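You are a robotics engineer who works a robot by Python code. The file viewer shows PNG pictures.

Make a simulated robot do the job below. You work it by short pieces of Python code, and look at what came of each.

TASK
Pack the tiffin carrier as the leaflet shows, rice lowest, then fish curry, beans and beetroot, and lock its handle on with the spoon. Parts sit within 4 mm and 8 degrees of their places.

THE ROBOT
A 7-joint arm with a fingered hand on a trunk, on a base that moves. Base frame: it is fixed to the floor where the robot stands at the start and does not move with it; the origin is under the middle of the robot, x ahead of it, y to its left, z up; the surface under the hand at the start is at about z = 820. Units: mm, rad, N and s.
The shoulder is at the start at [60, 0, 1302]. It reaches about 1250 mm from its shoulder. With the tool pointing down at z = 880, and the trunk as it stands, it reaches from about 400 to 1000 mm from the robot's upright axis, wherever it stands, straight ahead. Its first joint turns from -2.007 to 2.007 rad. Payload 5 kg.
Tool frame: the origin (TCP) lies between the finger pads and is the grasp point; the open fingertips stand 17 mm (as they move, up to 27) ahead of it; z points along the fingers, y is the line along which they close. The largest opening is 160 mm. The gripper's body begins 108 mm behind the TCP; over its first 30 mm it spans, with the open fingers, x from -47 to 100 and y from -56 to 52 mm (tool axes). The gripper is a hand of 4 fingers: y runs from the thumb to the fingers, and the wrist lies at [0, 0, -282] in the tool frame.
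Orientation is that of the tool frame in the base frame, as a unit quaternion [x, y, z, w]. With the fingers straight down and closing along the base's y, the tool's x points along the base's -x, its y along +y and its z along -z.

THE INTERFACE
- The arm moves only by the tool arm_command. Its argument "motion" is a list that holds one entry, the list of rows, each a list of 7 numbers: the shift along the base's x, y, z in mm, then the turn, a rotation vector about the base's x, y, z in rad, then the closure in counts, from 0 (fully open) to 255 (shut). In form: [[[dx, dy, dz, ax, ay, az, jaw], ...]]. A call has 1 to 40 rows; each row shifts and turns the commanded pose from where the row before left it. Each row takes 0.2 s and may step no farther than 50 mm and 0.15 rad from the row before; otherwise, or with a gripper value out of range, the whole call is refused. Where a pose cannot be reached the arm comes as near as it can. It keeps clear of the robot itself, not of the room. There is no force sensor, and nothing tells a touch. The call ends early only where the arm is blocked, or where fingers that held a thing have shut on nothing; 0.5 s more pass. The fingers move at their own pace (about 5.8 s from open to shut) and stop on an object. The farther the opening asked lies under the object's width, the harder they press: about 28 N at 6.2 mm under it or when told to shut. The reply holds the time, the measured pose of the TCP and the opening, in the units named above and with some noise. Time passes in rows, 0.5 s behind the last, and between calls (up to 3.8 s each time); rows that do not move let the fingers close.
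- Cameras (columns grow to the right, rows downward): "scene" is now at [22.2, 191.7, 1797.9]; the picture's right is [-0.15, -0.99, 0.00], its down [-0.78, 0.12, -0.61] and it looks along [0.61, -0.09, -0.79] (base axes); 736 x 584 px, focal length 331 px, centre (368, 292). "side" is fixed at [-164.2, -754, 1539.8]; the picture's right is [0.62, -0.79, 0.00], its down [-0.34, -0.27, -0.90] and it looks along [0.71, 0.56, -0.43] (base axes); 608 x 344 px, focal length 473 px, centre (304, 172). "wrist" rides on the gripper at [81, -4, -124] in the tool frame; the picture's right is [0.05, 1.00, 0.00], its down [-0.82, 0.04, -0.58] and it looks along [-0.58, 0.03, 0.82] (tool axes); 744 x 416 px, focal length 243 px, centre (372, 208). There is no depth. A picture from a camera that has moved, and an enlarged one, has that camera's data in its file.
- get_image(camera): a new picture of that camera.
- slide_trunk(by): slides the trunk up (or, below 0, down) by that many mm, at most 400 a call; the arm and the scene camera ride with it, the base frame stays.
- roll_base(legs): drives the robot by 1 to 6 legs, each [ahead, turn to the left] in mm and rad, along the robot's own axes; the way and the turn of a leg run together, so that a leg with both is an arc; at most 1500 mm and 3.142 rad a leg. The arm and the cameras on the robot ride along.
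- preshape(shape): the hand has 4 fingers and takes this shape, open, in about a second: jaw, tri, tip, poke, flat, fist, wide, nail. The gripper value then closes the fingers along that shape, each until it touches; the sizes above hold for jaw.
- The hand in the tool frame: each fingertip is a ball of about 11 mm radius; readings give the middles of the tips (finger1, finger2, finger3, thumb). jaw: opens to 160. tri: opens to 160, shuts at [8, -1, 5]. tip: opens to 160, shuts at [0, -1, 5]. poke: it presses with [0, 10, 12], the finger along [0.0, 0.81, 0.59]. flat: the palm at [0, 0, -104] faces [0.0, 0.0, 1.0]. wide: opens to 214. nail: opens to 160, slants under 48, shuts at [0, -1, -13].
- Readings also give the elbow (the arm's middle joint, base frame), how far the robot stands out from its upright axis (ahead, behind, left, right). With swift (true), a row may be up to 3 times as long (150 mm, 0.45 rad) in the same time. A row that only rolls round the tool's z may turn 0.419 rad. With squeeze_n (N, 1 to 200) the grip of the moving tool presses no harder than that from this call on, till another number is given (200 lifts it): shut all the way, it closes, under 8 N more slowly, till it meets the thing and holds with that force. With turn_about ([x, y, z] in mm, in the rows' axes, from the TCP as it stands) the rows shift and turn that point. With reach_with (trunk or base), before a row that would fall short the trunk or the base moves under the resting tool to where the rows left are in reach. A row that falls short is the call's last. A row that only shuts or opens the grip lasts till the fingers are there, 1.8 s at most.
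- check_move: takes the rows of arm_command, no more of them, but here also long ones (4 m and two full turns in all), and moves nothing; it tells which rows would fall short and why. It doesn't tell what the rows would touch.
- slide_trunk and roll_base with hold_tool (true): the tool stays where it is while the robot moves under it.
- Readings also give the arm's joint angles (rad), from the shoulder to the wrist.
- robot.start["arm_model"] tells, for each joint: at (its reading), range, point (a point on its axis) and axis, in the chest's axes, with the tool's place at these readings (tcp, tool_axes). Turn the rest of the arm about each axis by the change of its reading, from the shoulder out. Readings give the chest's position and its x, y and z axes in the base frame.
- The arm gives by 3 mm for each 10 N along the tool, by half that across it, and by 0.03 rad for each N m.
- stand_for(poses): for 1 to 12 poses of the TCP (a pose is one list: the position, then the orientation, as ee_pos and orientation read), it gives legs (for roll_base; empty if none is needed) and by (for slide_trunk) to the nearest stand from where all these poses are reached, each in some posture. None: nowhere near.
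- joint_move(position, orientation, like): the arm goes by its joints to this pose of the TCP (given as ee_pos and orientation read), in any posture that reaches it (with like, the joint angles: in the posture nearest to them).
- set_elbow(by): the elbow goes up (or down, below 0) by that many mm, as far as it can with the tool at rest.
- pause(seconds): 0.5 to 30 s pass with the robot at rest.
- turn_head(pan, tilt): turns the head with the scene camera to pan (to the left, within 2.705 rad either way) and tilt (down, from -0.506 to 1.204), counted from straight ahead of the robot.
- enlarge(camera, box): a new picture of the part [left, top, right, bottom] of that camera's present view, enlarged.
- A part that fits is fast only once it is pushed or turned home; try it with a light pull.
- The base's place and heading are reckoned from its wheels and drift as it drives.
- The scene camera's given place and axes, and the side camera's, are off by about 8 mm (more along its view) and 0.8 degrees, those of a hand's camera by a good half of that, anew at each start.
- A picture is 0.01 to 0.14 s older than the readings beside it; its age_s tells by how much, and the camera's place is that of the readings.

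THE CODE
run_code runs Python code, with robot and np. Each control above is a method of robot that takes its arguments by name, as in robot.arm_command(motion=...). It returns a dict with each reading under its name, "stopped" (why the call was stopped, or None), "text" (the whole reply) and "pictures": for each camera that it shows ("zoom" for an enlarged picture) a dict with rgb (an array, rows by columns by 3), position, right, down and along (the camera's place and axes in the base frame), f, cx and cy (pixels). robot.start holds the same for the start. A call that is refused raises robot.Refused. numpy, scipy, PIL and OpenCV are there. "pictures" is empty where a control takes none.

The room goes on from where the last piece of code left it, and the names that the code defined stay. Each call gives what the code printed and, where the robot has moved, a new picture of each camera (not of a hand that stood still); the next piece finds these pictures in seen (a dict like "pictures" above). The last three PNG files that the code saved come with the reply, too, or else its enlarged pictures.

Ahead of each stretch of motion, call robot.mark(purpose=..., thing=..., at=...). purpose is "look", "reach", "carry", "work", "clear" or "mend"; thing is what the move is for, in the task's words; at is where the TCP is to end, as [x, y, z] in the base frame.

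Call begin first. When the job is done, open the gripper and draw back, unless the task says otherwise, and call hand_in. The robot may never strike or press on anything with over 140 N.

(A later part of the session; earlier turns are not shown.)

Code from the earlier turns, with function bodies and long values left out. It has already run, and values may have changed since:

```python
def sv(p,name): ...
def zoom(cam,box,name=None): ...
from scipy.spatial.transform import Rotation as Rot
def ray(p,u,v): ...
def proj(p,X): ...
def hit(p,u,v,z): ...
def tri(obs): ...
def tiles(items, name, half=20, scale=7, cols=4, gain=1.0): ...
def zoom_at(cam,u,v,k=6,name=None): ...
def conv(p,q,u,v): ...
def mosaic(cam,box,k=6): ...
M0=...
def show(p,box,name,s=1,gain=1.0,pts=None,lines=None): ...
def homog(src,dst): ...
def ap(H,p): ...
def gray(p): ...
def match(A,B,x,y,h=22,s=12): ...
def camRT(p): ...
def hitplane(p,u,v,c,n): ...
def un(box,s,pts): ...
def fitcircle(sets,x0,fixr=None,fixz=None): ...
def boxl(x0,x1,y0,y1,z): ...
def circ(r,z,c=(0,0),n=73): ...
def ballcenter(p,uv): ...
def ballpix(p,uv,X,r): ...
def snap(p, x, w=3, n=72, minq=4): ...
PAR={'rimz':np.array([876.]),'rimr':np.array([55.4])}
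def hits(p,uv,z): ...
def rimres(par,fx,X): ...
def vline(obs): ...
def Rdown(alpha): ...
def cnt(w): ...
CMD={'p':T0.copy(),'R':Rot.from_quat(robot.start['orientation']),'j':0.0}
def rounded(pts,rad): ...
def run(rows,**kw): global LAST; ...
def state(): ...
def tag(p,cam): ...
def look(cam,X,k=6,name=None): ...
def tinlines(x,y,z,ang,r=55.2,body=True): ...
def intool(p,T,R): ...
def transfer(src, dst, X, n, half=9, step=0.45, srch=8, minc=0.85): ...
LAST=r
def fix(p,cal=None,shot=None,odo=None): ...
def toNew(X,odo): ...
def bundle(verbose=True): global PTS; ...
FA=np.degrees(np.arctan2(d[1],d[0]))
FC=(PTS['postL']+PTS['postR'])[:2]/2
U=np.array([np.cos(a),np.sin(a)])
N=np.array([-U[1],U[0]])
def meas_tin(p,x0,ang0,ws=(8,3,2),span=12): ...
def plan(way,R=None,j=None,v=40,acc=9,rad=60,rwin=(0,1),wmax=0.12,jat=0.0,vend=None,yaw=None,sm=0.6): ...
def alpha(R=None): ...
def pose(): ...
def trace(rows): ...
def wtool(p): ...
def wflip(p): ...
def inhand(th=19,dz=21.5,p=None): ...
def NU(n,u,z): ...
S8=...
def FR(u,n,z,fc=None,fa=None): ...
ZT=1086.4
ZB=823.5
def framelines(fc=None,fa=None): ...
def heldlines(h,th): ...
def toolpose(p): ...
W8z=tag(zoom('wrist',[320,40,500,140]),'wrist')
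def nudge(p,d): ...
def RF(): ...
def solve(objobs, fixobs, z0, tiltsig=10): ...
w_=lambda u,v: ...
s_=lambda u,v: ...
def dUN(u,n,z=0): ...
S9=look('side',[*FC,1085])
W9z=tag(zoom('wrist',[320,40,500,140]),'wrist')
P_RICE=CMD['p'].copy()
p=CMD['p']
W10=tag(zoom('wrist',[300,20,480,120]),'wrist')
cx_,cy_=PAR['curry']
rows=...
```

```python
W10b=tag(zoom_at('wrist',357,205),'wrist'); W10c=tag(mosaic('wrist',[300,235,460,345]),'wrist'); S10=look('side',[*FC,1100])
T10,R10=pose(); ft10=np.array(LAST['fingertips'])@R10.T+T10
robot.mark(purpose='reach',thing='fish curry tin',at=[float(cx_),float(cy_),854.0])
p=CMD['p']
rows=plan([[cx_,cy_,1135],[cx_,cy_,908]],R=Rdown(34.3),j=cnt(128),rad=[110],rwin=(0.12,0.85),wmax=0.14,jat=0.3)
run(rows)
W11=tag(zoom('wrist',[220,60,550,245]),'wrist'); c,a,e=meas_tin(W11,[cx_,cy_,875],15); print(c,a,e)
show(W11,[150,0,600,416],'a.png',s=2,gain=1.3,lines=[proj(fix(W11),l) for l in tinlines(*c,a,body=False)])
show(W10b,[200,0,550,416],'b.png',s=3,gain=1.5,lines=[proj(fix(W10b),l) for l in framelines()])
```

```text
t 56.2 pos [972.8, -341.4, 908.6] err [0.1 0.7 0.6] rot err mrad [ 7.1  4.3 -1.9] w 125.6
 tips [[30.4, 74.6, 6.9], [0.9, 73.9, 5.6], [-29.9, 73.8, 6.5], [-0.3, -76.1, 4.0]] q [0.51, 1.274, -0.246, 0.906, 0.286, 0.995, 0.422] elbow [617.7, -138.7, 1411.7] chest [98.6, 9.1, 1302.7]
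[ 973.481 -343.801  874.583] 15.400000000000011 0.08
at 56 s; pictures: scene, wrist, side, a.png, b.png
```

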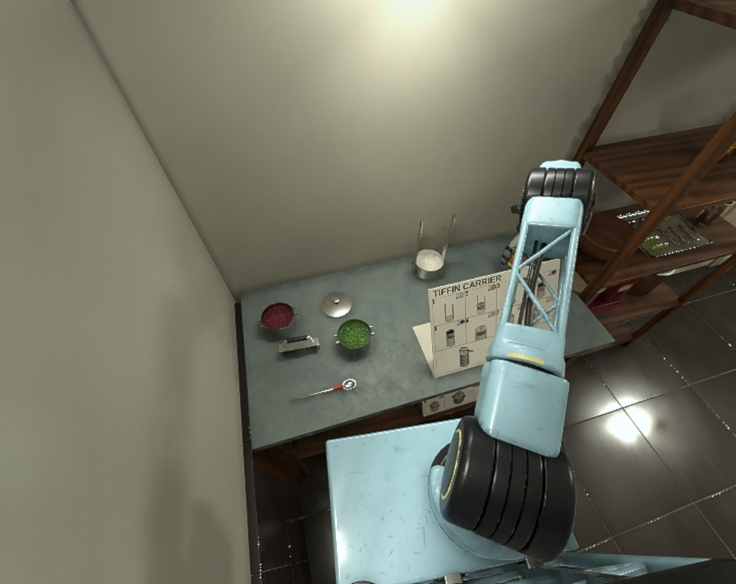

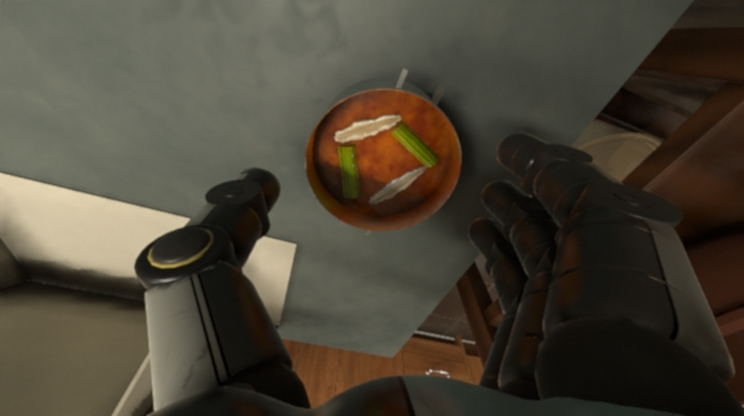

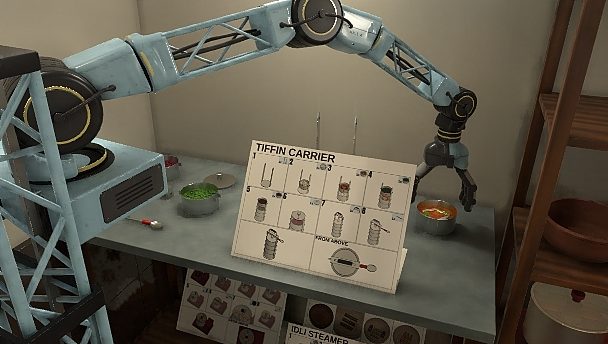

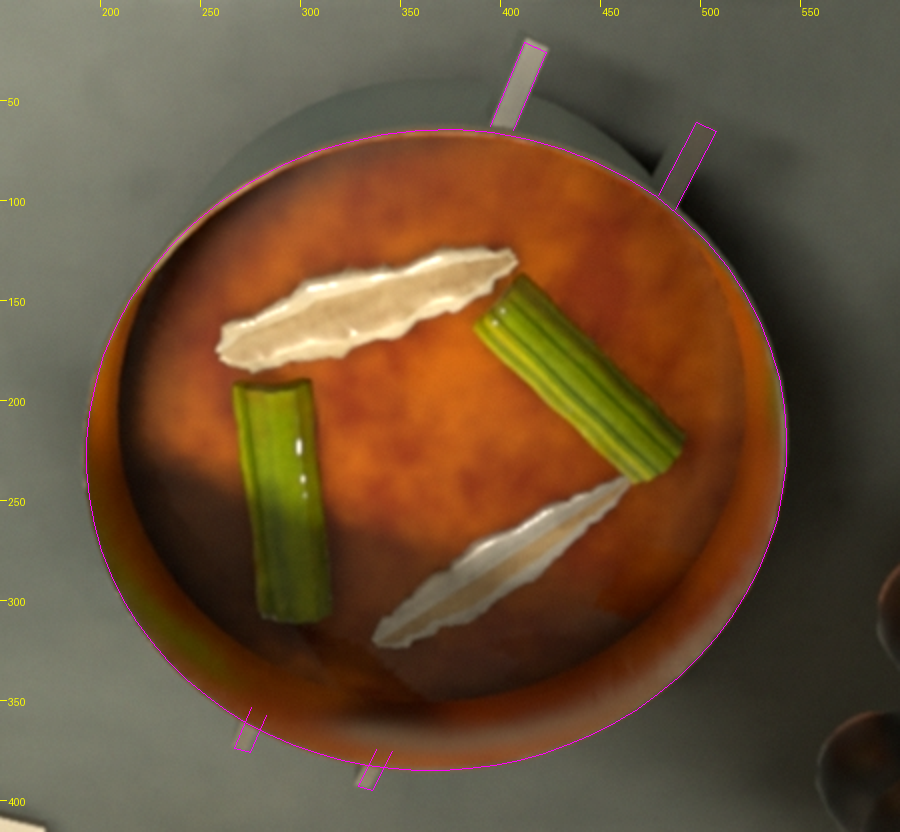

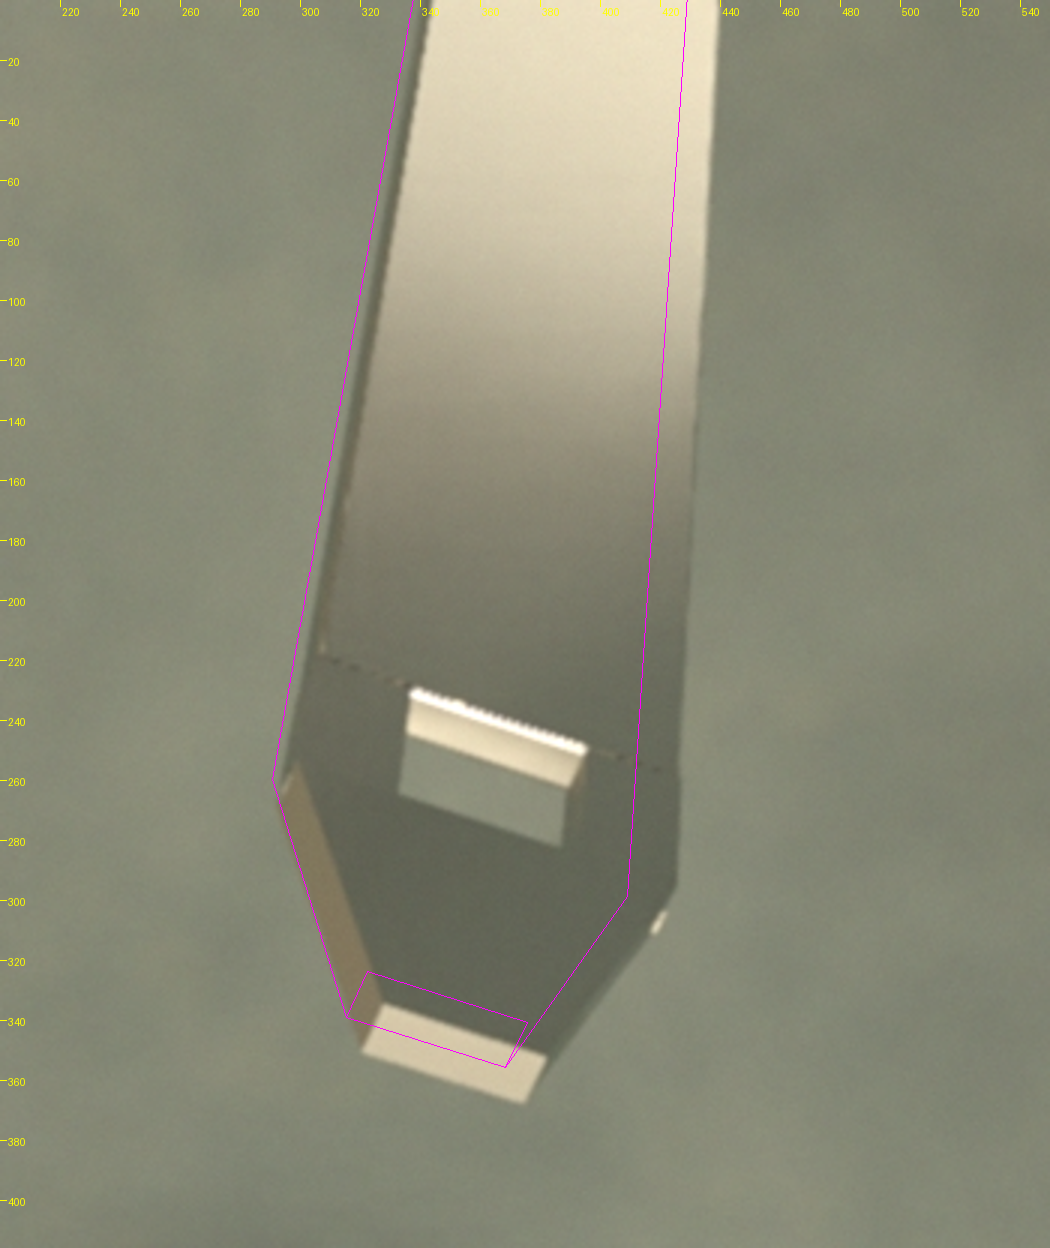

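```python
def tin_target(p,c,dz):
    ct,a,e=meas_tin(wflip(p),[0,0,dz],-19,ws=(12,6,3,2)); w=CMD['p']+CMD['R'].apply(ct*[1,-1,-1]); print('tool-rel',w,'world',c); return (w+c)/2
g=tin_target(W11,c,-33)
robot.mark(purpose='reach',thing='fish curry tin',at=[float(g[0]),float(g[1]),853.5])
rows=plan([[g[0],g[1],897],[g[0],g[1],853.5]],R=Rdown(a+19.6),v=16,acc=6,rad=6,rwin=(0,0.5))
run(rows+[[0,0,0,0,0,0,cnt(100)],[0,0,0,0,0,0,cnt(90)]],squeeze_n=28)
W12,h0,th=inhand()
```

```text
tool-rel [ 972.234 -343.818  873.468] world [ 973.481 -343.801  874.583]
t 59.2 pos [972.7, -344.2, 852.3] err [-0.2 -0.4 -1.2] rot err mrad [-1.2  3.8  4.8] w 99.3
 tips [[29.6, 58.3, 7.0], [-0.1, 64.9, 5.8], [-30.0, 57.6, 7.2], [-0.3, -60.9, 5.3]] q [0.517, 1.358, -0.239, 0.853, 0.283, 0.958, 0.414] elbow [623.5, -146.5, 1365.4] chest [98.6, 9.1, 1302.6]
tin in tool [ -0.829   3.555 -20.364] theta 19.6 fit 0.15
at 59 s; pictures: scene, wrist, side, 252_zoom.png
```

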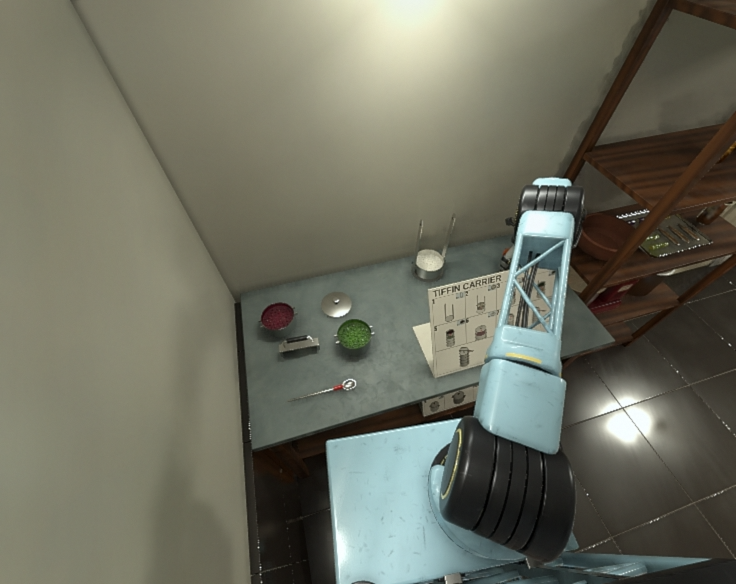

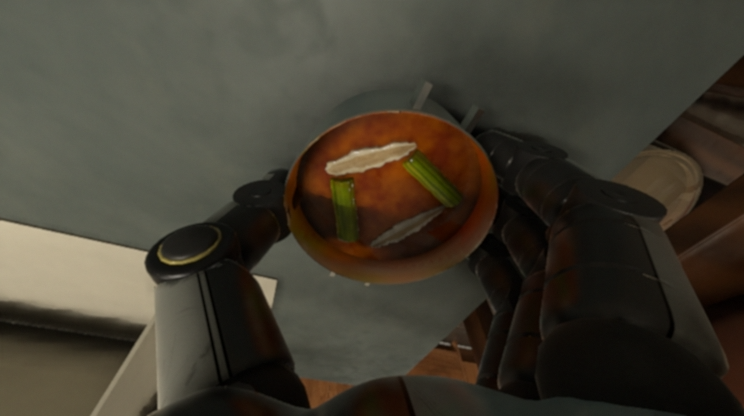

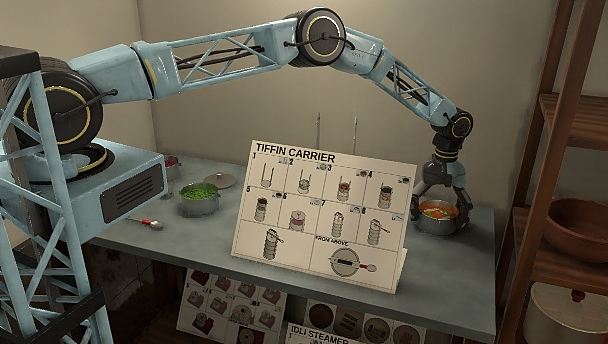

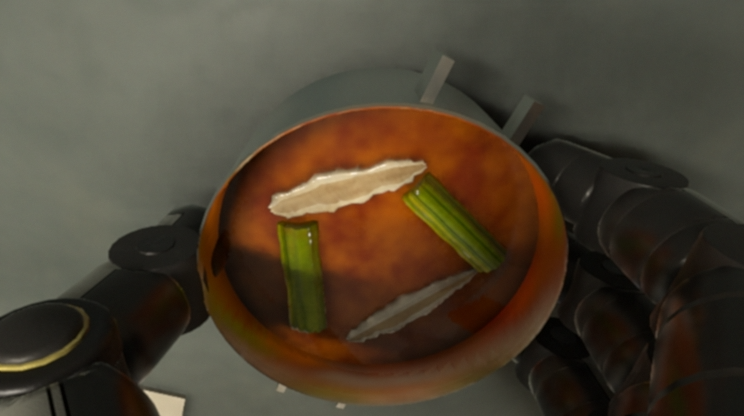

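```python
robot.mark(purpose='carry',thing='fish curry tin',at=[float(P_RICE[0]),float(P_RICE[1]),908.0])
p=CMD['p']; run(plan([[p[0],p[1],872]],v=8,acc=3,vend=4))
W12,h1,th=inhand(); S12=look('side',[p[0],p[1],880],k=5)
```

```text
t 60.4 pos [972.8, -343.8, 871.4] err [-0.1  0.  -0.6] rot err mrad [-1.2  3.8  4.8] w 99.2
 tips [[29.6, 58.3, 7.0], [-0.1, 64.9, 5.8], [-30.0, 57.6, 7.2], [-0.3, -60.9, 5.3]] q [0.513, 1.33, -0.239, 0.874, 0.281, 0.965, 0.414] elbow [622.1, -140.0, 1381.4] chest [98.6, 9.1, 1302.6]
tin in tool [ -0.341   3.164 -20.547] theta 20.0 fit 0.09
at 60 s; pictures: scene, wrist, side, 255_zoom.png, 257_zoom.png
```

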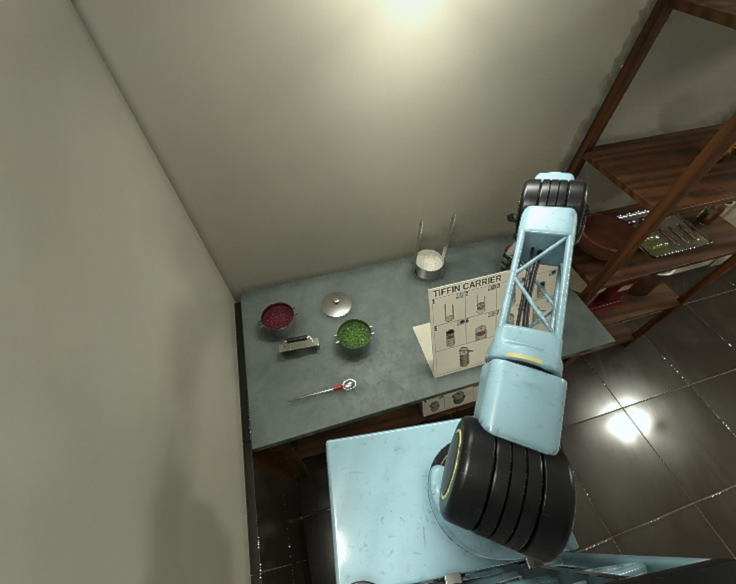

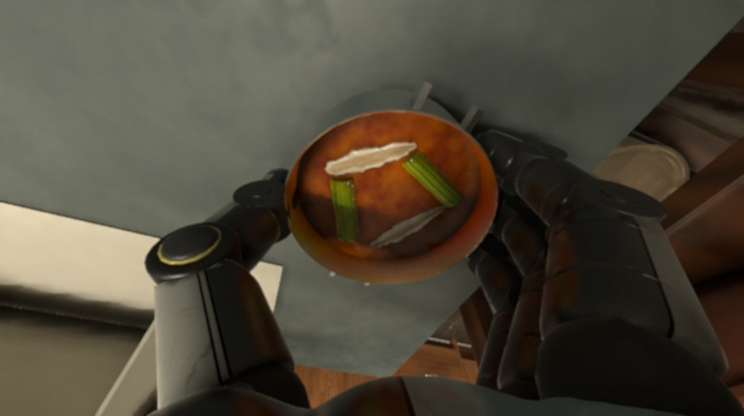

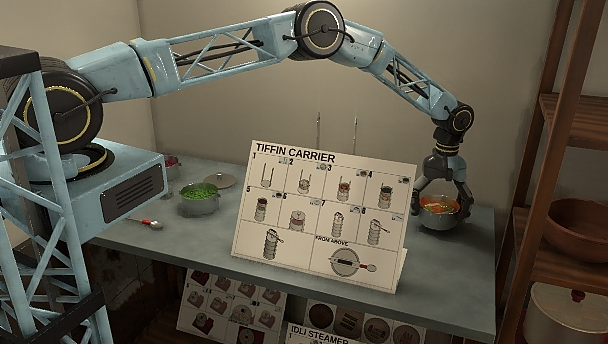

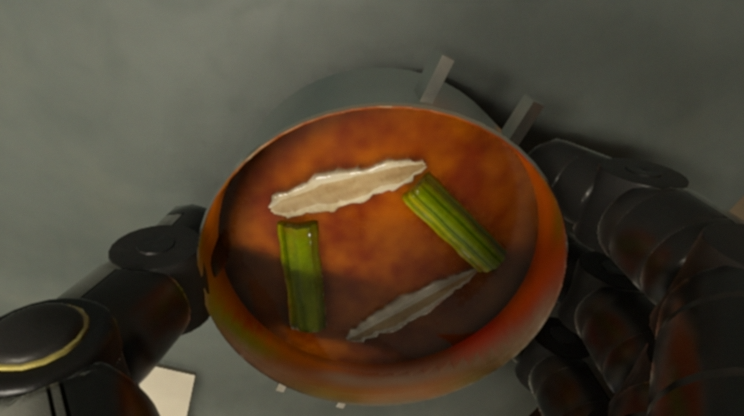

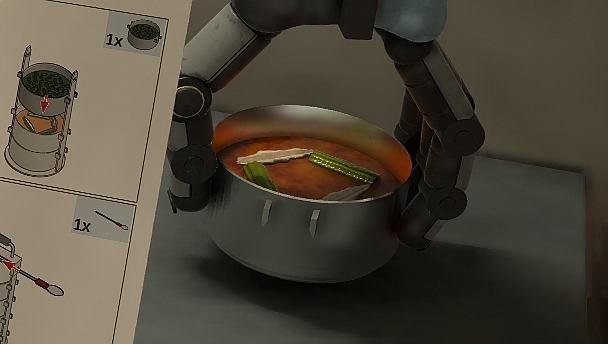

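```python
Rt=Rdown(FA+20.1); tp=P_RICE-Rt.apply([0.1,2.8,0]); p=CMD['p']
robot.mark(purpose='carry',thing='fish curry tin',at=[float(tp[0]),float(tp[1]),908.0])
rows=plan([NU(835,560,1147),[tp[0],tp[1],1145],[tp[0],tp[1],1129]],R=Rt,v=32,acc=5,rad=[110,40],rwin=(0.05,0.9),wmax=0.13); trace(rows)
ck=robot.check_move(motion=[rows])['text']; print(ck)
def atframe():
    global W8z,S8
    S8=tag(zoom('side',[288,78,390,135]),'side'); W8z=tag(zoom('wrist',[320,40,500,140]),'wrist')
    show(W8z,[50,0,744,416],'b.png',s=2.2,gain=1.3); show(S8,[150,50,470,300],'c.png',s=4.5,gain=2,lines=[proj(fix(S8),l) for l in framelines()])
if 'every row' in ck:
    run(rows); W8,h2,th=inhand(); atframe()
```

```text
N 817 U 630 z 875 a 35 j 112 | N 817 U 628 z 883 a 35 j 112 | N 818 U 625 z 896 a 35 j 112 | N 819 U 620 z 913 a 32 j 112 | N 821 U 615 z 935 a 29 j 112 | N 822 U 608 z 962 a 24 j 112 | N 825 U 600 z 992 a 18 j 112 | N 827 U 592 z 1022 a 12 j 112 | N 829 U 584 z 1052 a 5 j 112 | N 832 U 572 z 1081 a -2 j 112 | N 836 U 555 z 1106 a -10 j 112 | N 842 U 532 z 1126 a -17 j 112 | N 849 U 505 z 1139 a -24 j 112 | N 857 U 475 z 1145 a -31 j 112 | N 864 U 445 z 1146 a -37 j 112 | N 872 U 415 z 1146 a -42 j 112 | N 880 U 385 z 1146 a -47 j 112 | N 887 U 358 z 1145 a -50 j 112 | N 892 U 336 z 1145 a -52 j 112 | N 897 U 319 z 1143 a -52 j 112 | N 900 U 307 z 1139 a -52 j 112 | N 901 U 302 z 1132 a -52 j 112 | N 901 U 302 z 1129 a -52 j 112 | 
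every row is in reach
fingertips at the last pose, as now bent (base frame): [[923.0, -64.0, 1122.0], [899.0, -45.0, 1123.0], [887.0, -17.0, 1122.0], [998.0, 33.0, 1124.0]]
t 65.5 pos [949.7, -5.0, 1130.8] err [-0.6 -0.4  1.8] rot err mrad [ 0.9 -2.7  1.2] w 99.0
 tips [[29.6, 58.3, 7.0], [-0.1, 64.9, 5.8], [-30.0, 57.6, 7.2], [-0.3, -60.9, 5.3]] q [-0.133, 0.864, -0.607, 1.365, 0.518, 1.07, 2.101] elbow [547.4, 126.8, 1599.8] chest [98.5, 9.5, 1302.3]
tin in tool [ -0.476   3.203 -20.543] theta 19.8 fit 0.15
at 65 s; pictures: scene, wrist, side, b.png, c.png
```

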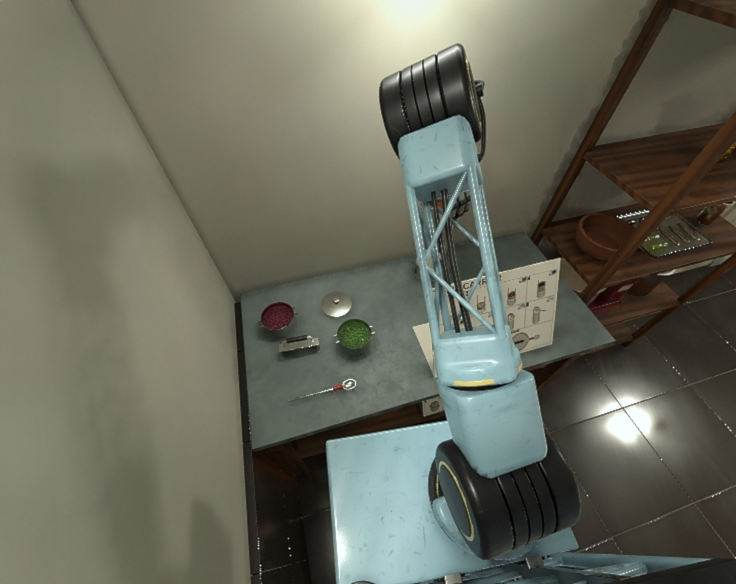

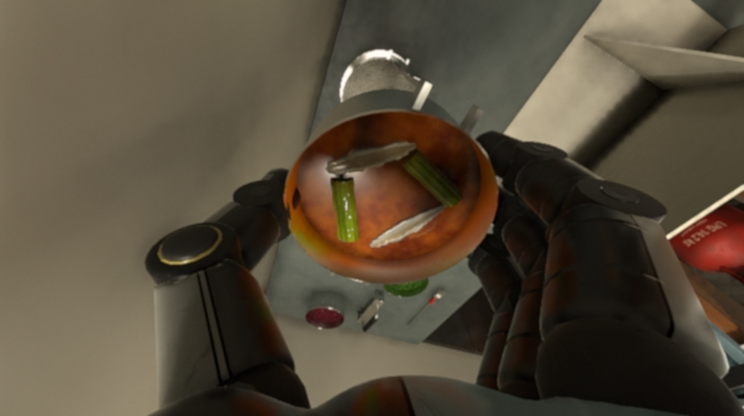

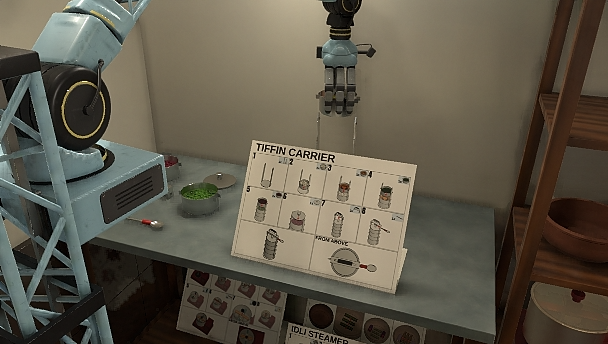

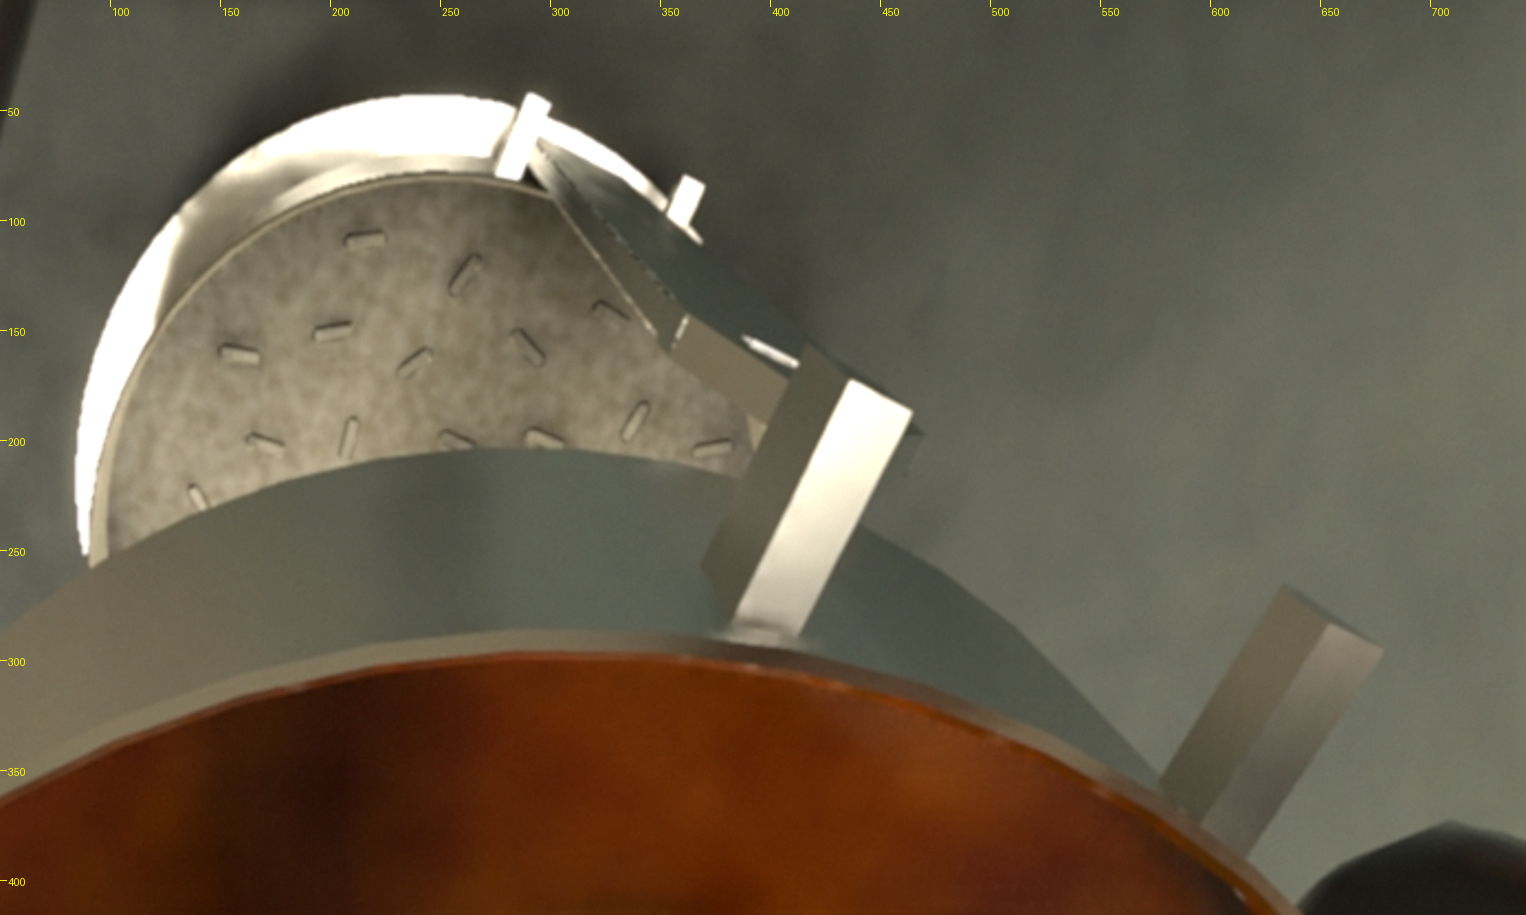

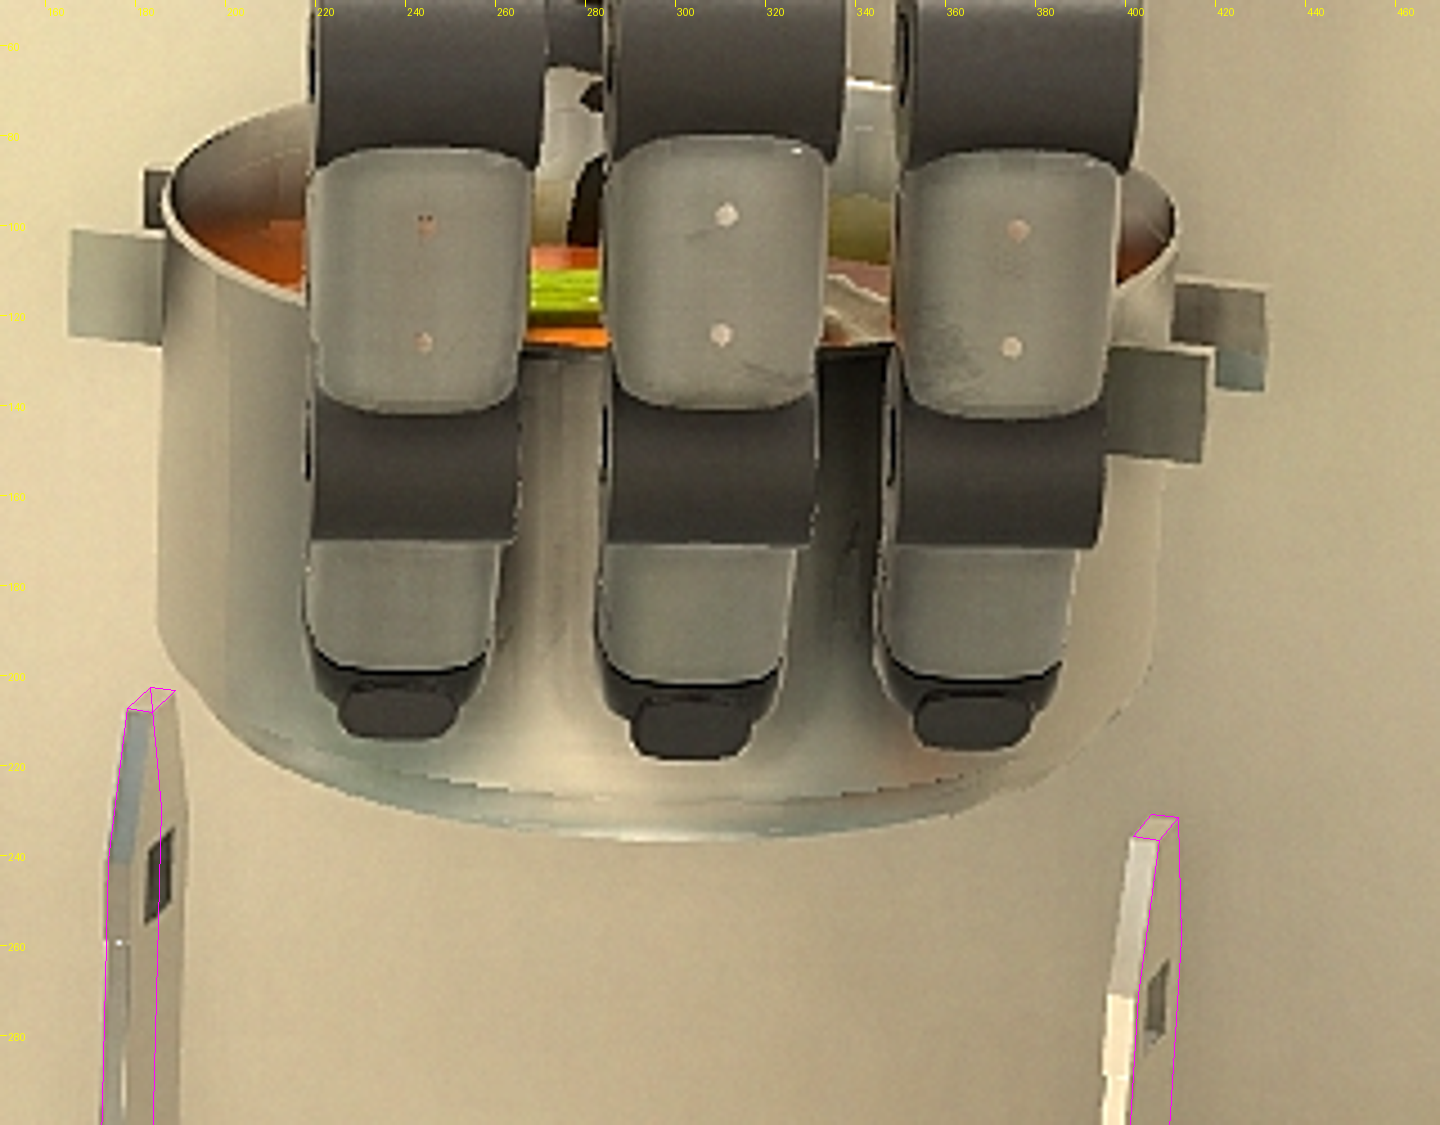

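```python
fo=[(W8z,w_(690,315),FR(59.5,9.5,ZT-17.5),2),(W8z,w_(670,354),FR(56.5,9.5,ZT-17.5),2),(W8z,w_(924,433),FR(59.5,-9.5,ZT-17.5),2),(W8z,w_(619,178),FR(59.5,-9,ZB),2.5)]
oo=[(W8z,w_(850,379),(64,14.3,-5),2),(W8z,w_(914,410),(64,11.2,-5),2),(W8z,w_(1329,623),(64,-11.2,-5),2),(W8z,w_(1385,650),(64,-14.3,-5),2),
(S8,s_(70,230),(-64,-14.3,-5),.6),(S8,s_(67,335),(-64,-14.3,-18),.6),(S8,s_(1206,355),(64,-14.3,-5),.6),(S8,s_(1202,464),(64,-14.3,-18),.6),(S8,s_(1268,286),(64,14.3,-5),.6),(S8,s_(1265,391),(64,14.3,-18),.6)]
x=solve(oo,fo,1150)
```

```text
u,n,z,rot [  -0.15   -0.43 1149.88   -0.74   -3.17    0.46] +- [0.1 0.4 0.2 7.  2.5 5.1] cam [ 0.5  1.9 -1.1 -0.9 -1.1 -0.4]
res [ 0.2  0.3 -0.4  0.3  0.1 -0.  -0.2  0.2 -0.4 -1.9 -0.1  1.8  0.6 -1.1
 -0.5  2.1  1.6 -2.4  0.1  1.7  0.7 -0.3  0.9  0.4 -1.8 -1.5  0.5  0.5]
at 65 s; pictures: none, as the robot has not moved
```

```python
def zerr(): return LAST['ee_pos'][2]-CMD['p'][2]
def rerr(): return np.linalg.norm((Rot.from_quat(LAST['orientation'])*CMD['R'].inv()).as_rotvec())*1000
p=CMD['p']+dUN(0.2,0.3)
robot.mark(purpose='carry',thing='fish curry tin',at=[float(p[0]),float(p[1]),907.0])
run(plan([[p[0],p[1],1125],[p[0],p[1],950]],v=12,acc=3,vend=5,rad=2))
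S9=look('side',[*FC,1075]); show(S9,[150,20,490,344],'a.png',s=3,gain=2,lines=[proj(fix(S9),l) for l in framelines()])
if zerr()<2 and rerr()<12 and not LAST['stopped']:
    run(plan([[p[0],p[1],907]],v=10,acc=5,vend=2))
    W9,h,th=inhand()
    W9z=tag(zoom('wrist',[320,40,500,140]),'wrist'); show(W9z,[50,0,744,416],'b.png',s=2,gain=1.5,lines=[proj(fix(W9z),l) for l in framelines()[:1]])
    S9=look('side',[*FC,1075]); show(S9,[150,20,490,344],'c.png',s=3,gain=2,lines=[proj(fix(S9),l) for l in framelines()])
```

```text
t 69.5 pos [950.8, -3.4, 949.2] err [ 0.2  1.3 -0.8] rot err mrad [ 0.9 -2.7  1.2] w 99.0
 tips [[29.6, 58.3, 7.0], [-0.1, 64.9, 5.8], [-30.0, 57.6, 7.2], [-0.3, -60.9, 5.3]] q [-0.08, 1.072, -0.511, 1.375, 0.609, 0.85, 2.049] elbow [599.4, 123.0, 1506.4] chest [98.7, 9.6, 1302.3]
t 71.4 pos [950.9, -4.6, 907.4] err [0.3 0.1 0.4] rot err mrad [ 0.9 -2.7  1.2] w 99.0
 tips [[29.6, 58.3, 7.0], [-0.1, 64.9, 5.8], [-30.0, 57.6, 7.2], [-0.3, -60.9, 5.3]] q [-0.066, 1.127, -0.489, 1.36, 0.627, 0.808, 2.039] elbow [612.7, 119.9, 1483.5] chest [98.5, 9.5, 1302.3]
tin in tool [ -0.654   2.983 -20.328] theta 20.0 fit 0.09
at 71 s; pictures: scene, wrist, side, a.png, b.png, c.png
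```

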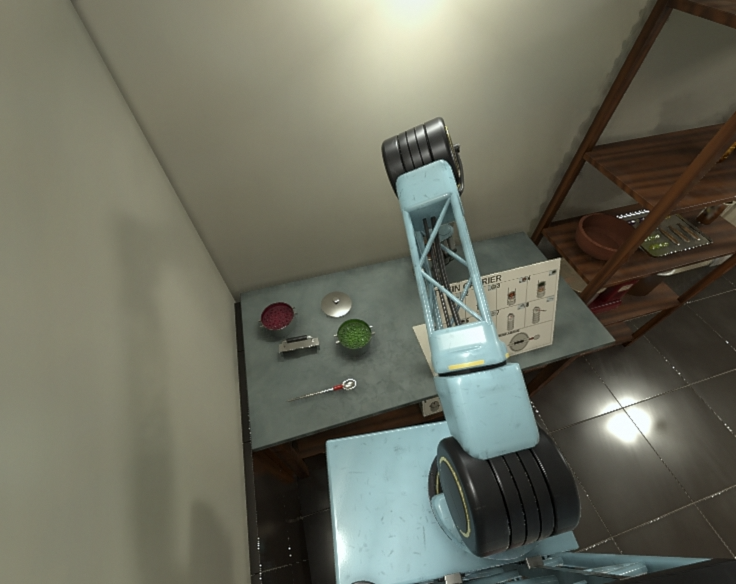

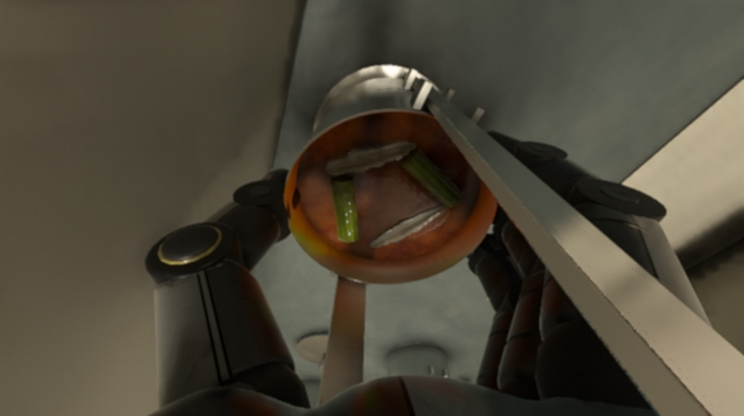

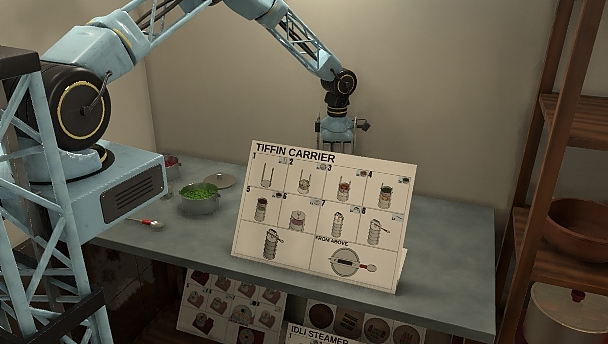

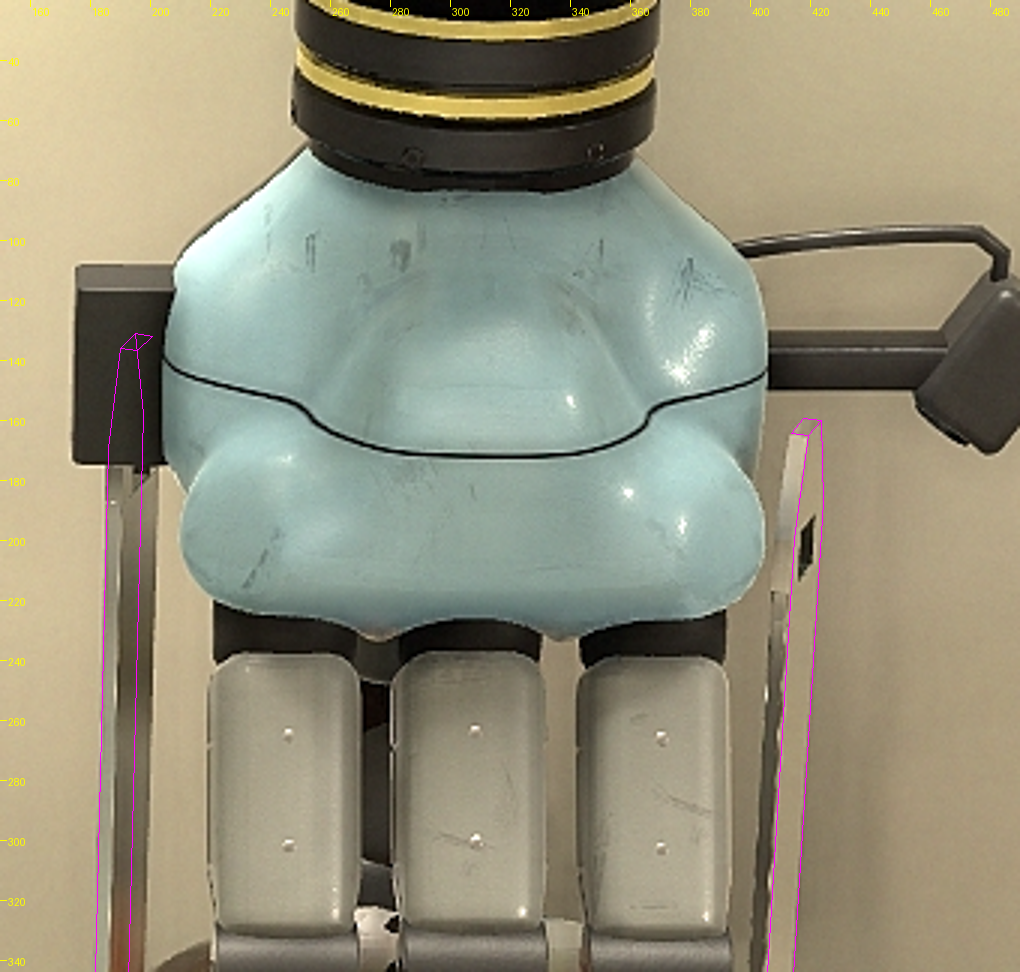

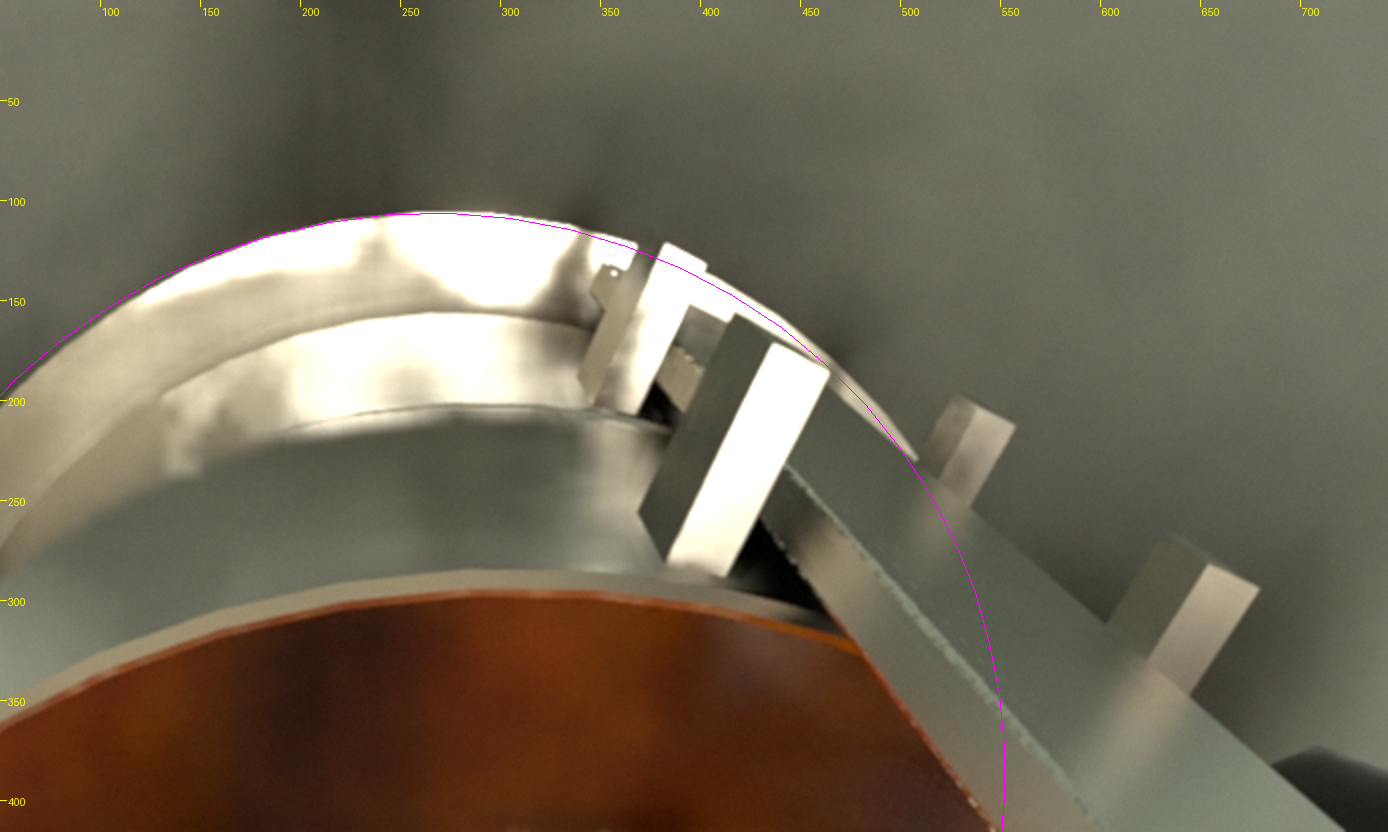

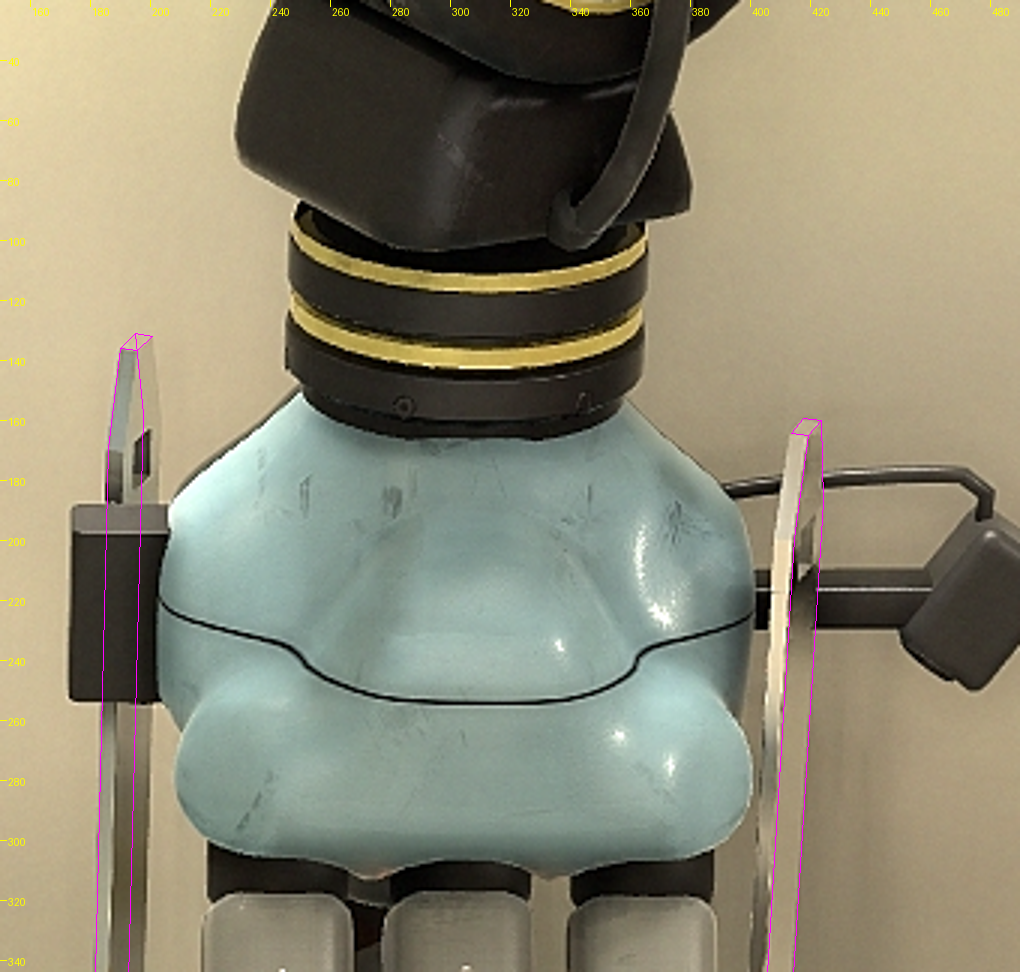

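```python
def lugz(p,a,b,w=28.6):
    f=fix(p); z0=f['position'][2]; A=hits(f,[a,b],z0-100); return z0-100*w/np.linalg.norm(A[0]-A[1])
w2=lambda u,v:un([50,0],2,(u,v))
zu=lugz(W9z,w2(773,342),w2(1261,587)); zl=lugz(W9z,w2(666,241),w2(1017,425)); print(zu,zl,zu-zl,fix(W9z)['position'])
f=fix(W9z)
for z,uv in[(zu,[w2(773,342),w2(1261,587)]),(zl,[w2(666,241),w2(1017,425)])]:
    q=hits(f,uv,z).mean(0)[:2]-FC; print(q@U,q@N)
F={c:fix(M0[c]) for c in M0}
show(M0['side'],[450,770,750,1010],'a.png',s=4,gain=1.8,lines=[proj(F['side'],l) for l in tinlines(*PAR['beans'],PAR['rimz'][0],-71.8)+[circ(53,820.3,PAR['beans'])]])
```

```text
923.4072250924881 873.6274741601977 49.779750932290426 [1008.19   -60.95  1031.288]
64.8177972102217 -0.32302149321343926
64.79262349069859 -1.805457404704123
at 71 s; pictures: a.png
```

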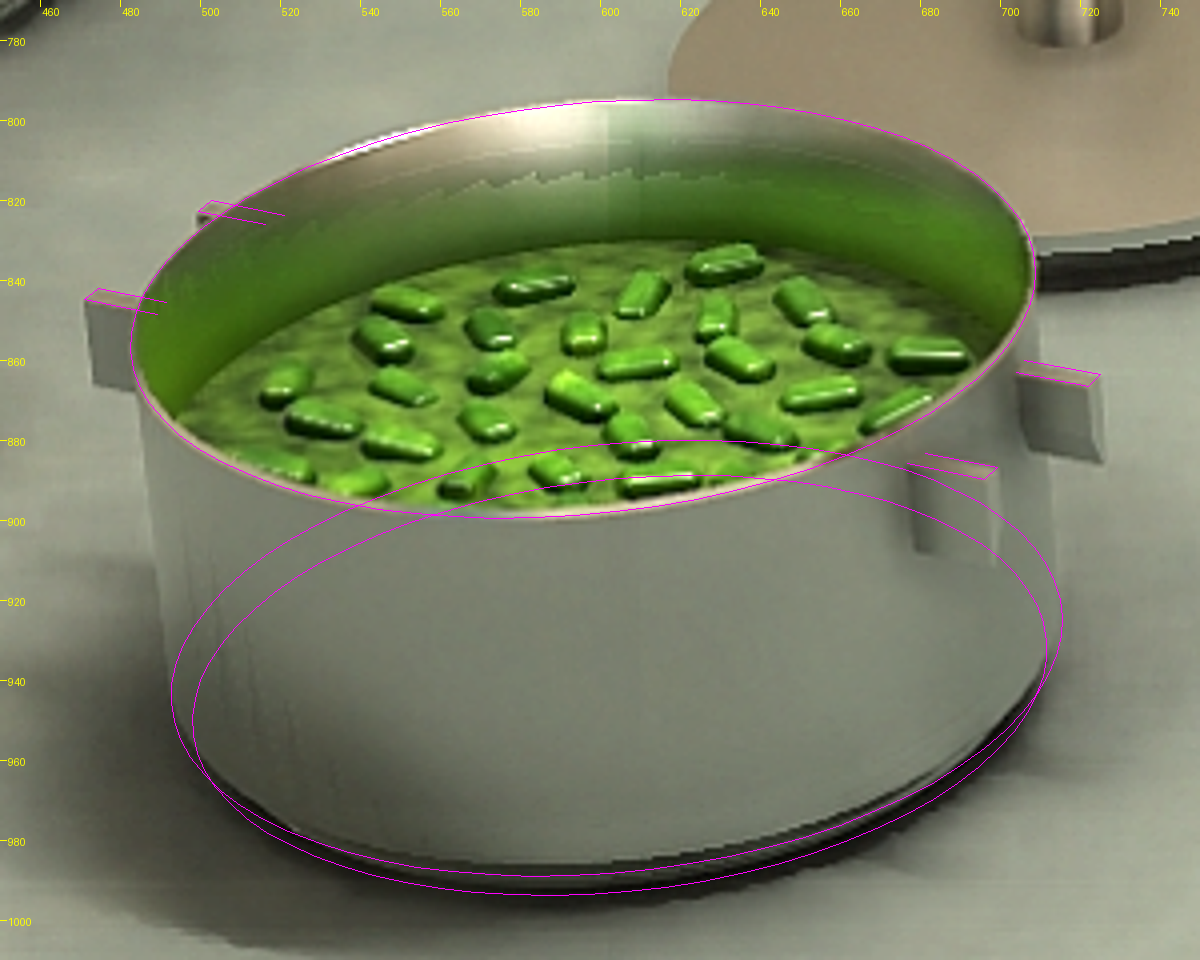

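```python
run([[*dUN(0,-0.5,-1.2),0,0,0,CMD['j']],[*dUN(0,-0.4,-1.2),0,0,0,CMD['j']]])
P_CUR=CMD['p'].copy(); p=CMD['p']
W9z=tag(zoom('wrist',[320,40,500,140]),'wrist'); show(W9z,[50,0,744,416],'b.png',s=2,gain=1.5)
robot.mark(purpose='clear',thing='fish curry tin',at=[float(p[0]),float(p[1]),1120.0])
q=p+dUN(0.3,-1.5)
run([[0,0,0,0,0,0,cnt(118)]]+plan([[q[0],q[1],912],[q[0],q[1],1120]],v=26,acc=6,vend=12,j=cnt(118),rad=3))
W10d=tag(zoom('wrist',[280,35,490,160]),'wrist')
print(meas_tin(W10d,[*FC,926.6],FA))
show(W10d,[100,0,700,416],'a.png',s=2.2,gain=1.3,lines=[proj(fix(W10d),l) for l in framelines()])
```

```text
t 72.1 pos [950.5, -4.7, 907.1] err [0.7 0.3 2.5] rot err mrad [ 0.9 -2.7  3.9] w 98.9
 tips [[29.6, 58.3, 7.0], [-0.1, 64.9, 5.8], [-30.0, 57.6, 7.2], [-0.3, -60.9, 5.3]] q [-0.065, 1.127, -0.487, 1.36, 0.628, 0.806, 2.037] elbow [614.9, 119.3, 1480.8] chest [98.3, 9.6, 1302.3]
t 76.3 pos [947.8, -5.2, 1120.8] err [-0.6  0.6  0.8] rot err mrad [ 0.9 -2.7  3.9] w 119.1
 tips [[30.0, 70.2, 6.8], [0.5, 70.1, 5.9], [-30.9, 68.7, 7.1], [0.3, -72.3, 3.5]] q [-0.134, 0.871, -0.609, 1.375, 0.527, 1.056, 2.094] elbow [549.0, 128.4, 1596.7] chest [98.4, 10.2, 1301.1]
(array([948.818,  -7.621, 926.249]), np.float64(-71.45965595948117), np.float64(0.12))
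at 76 s; pictures: scene, wrist, side, b.png, a.png
```

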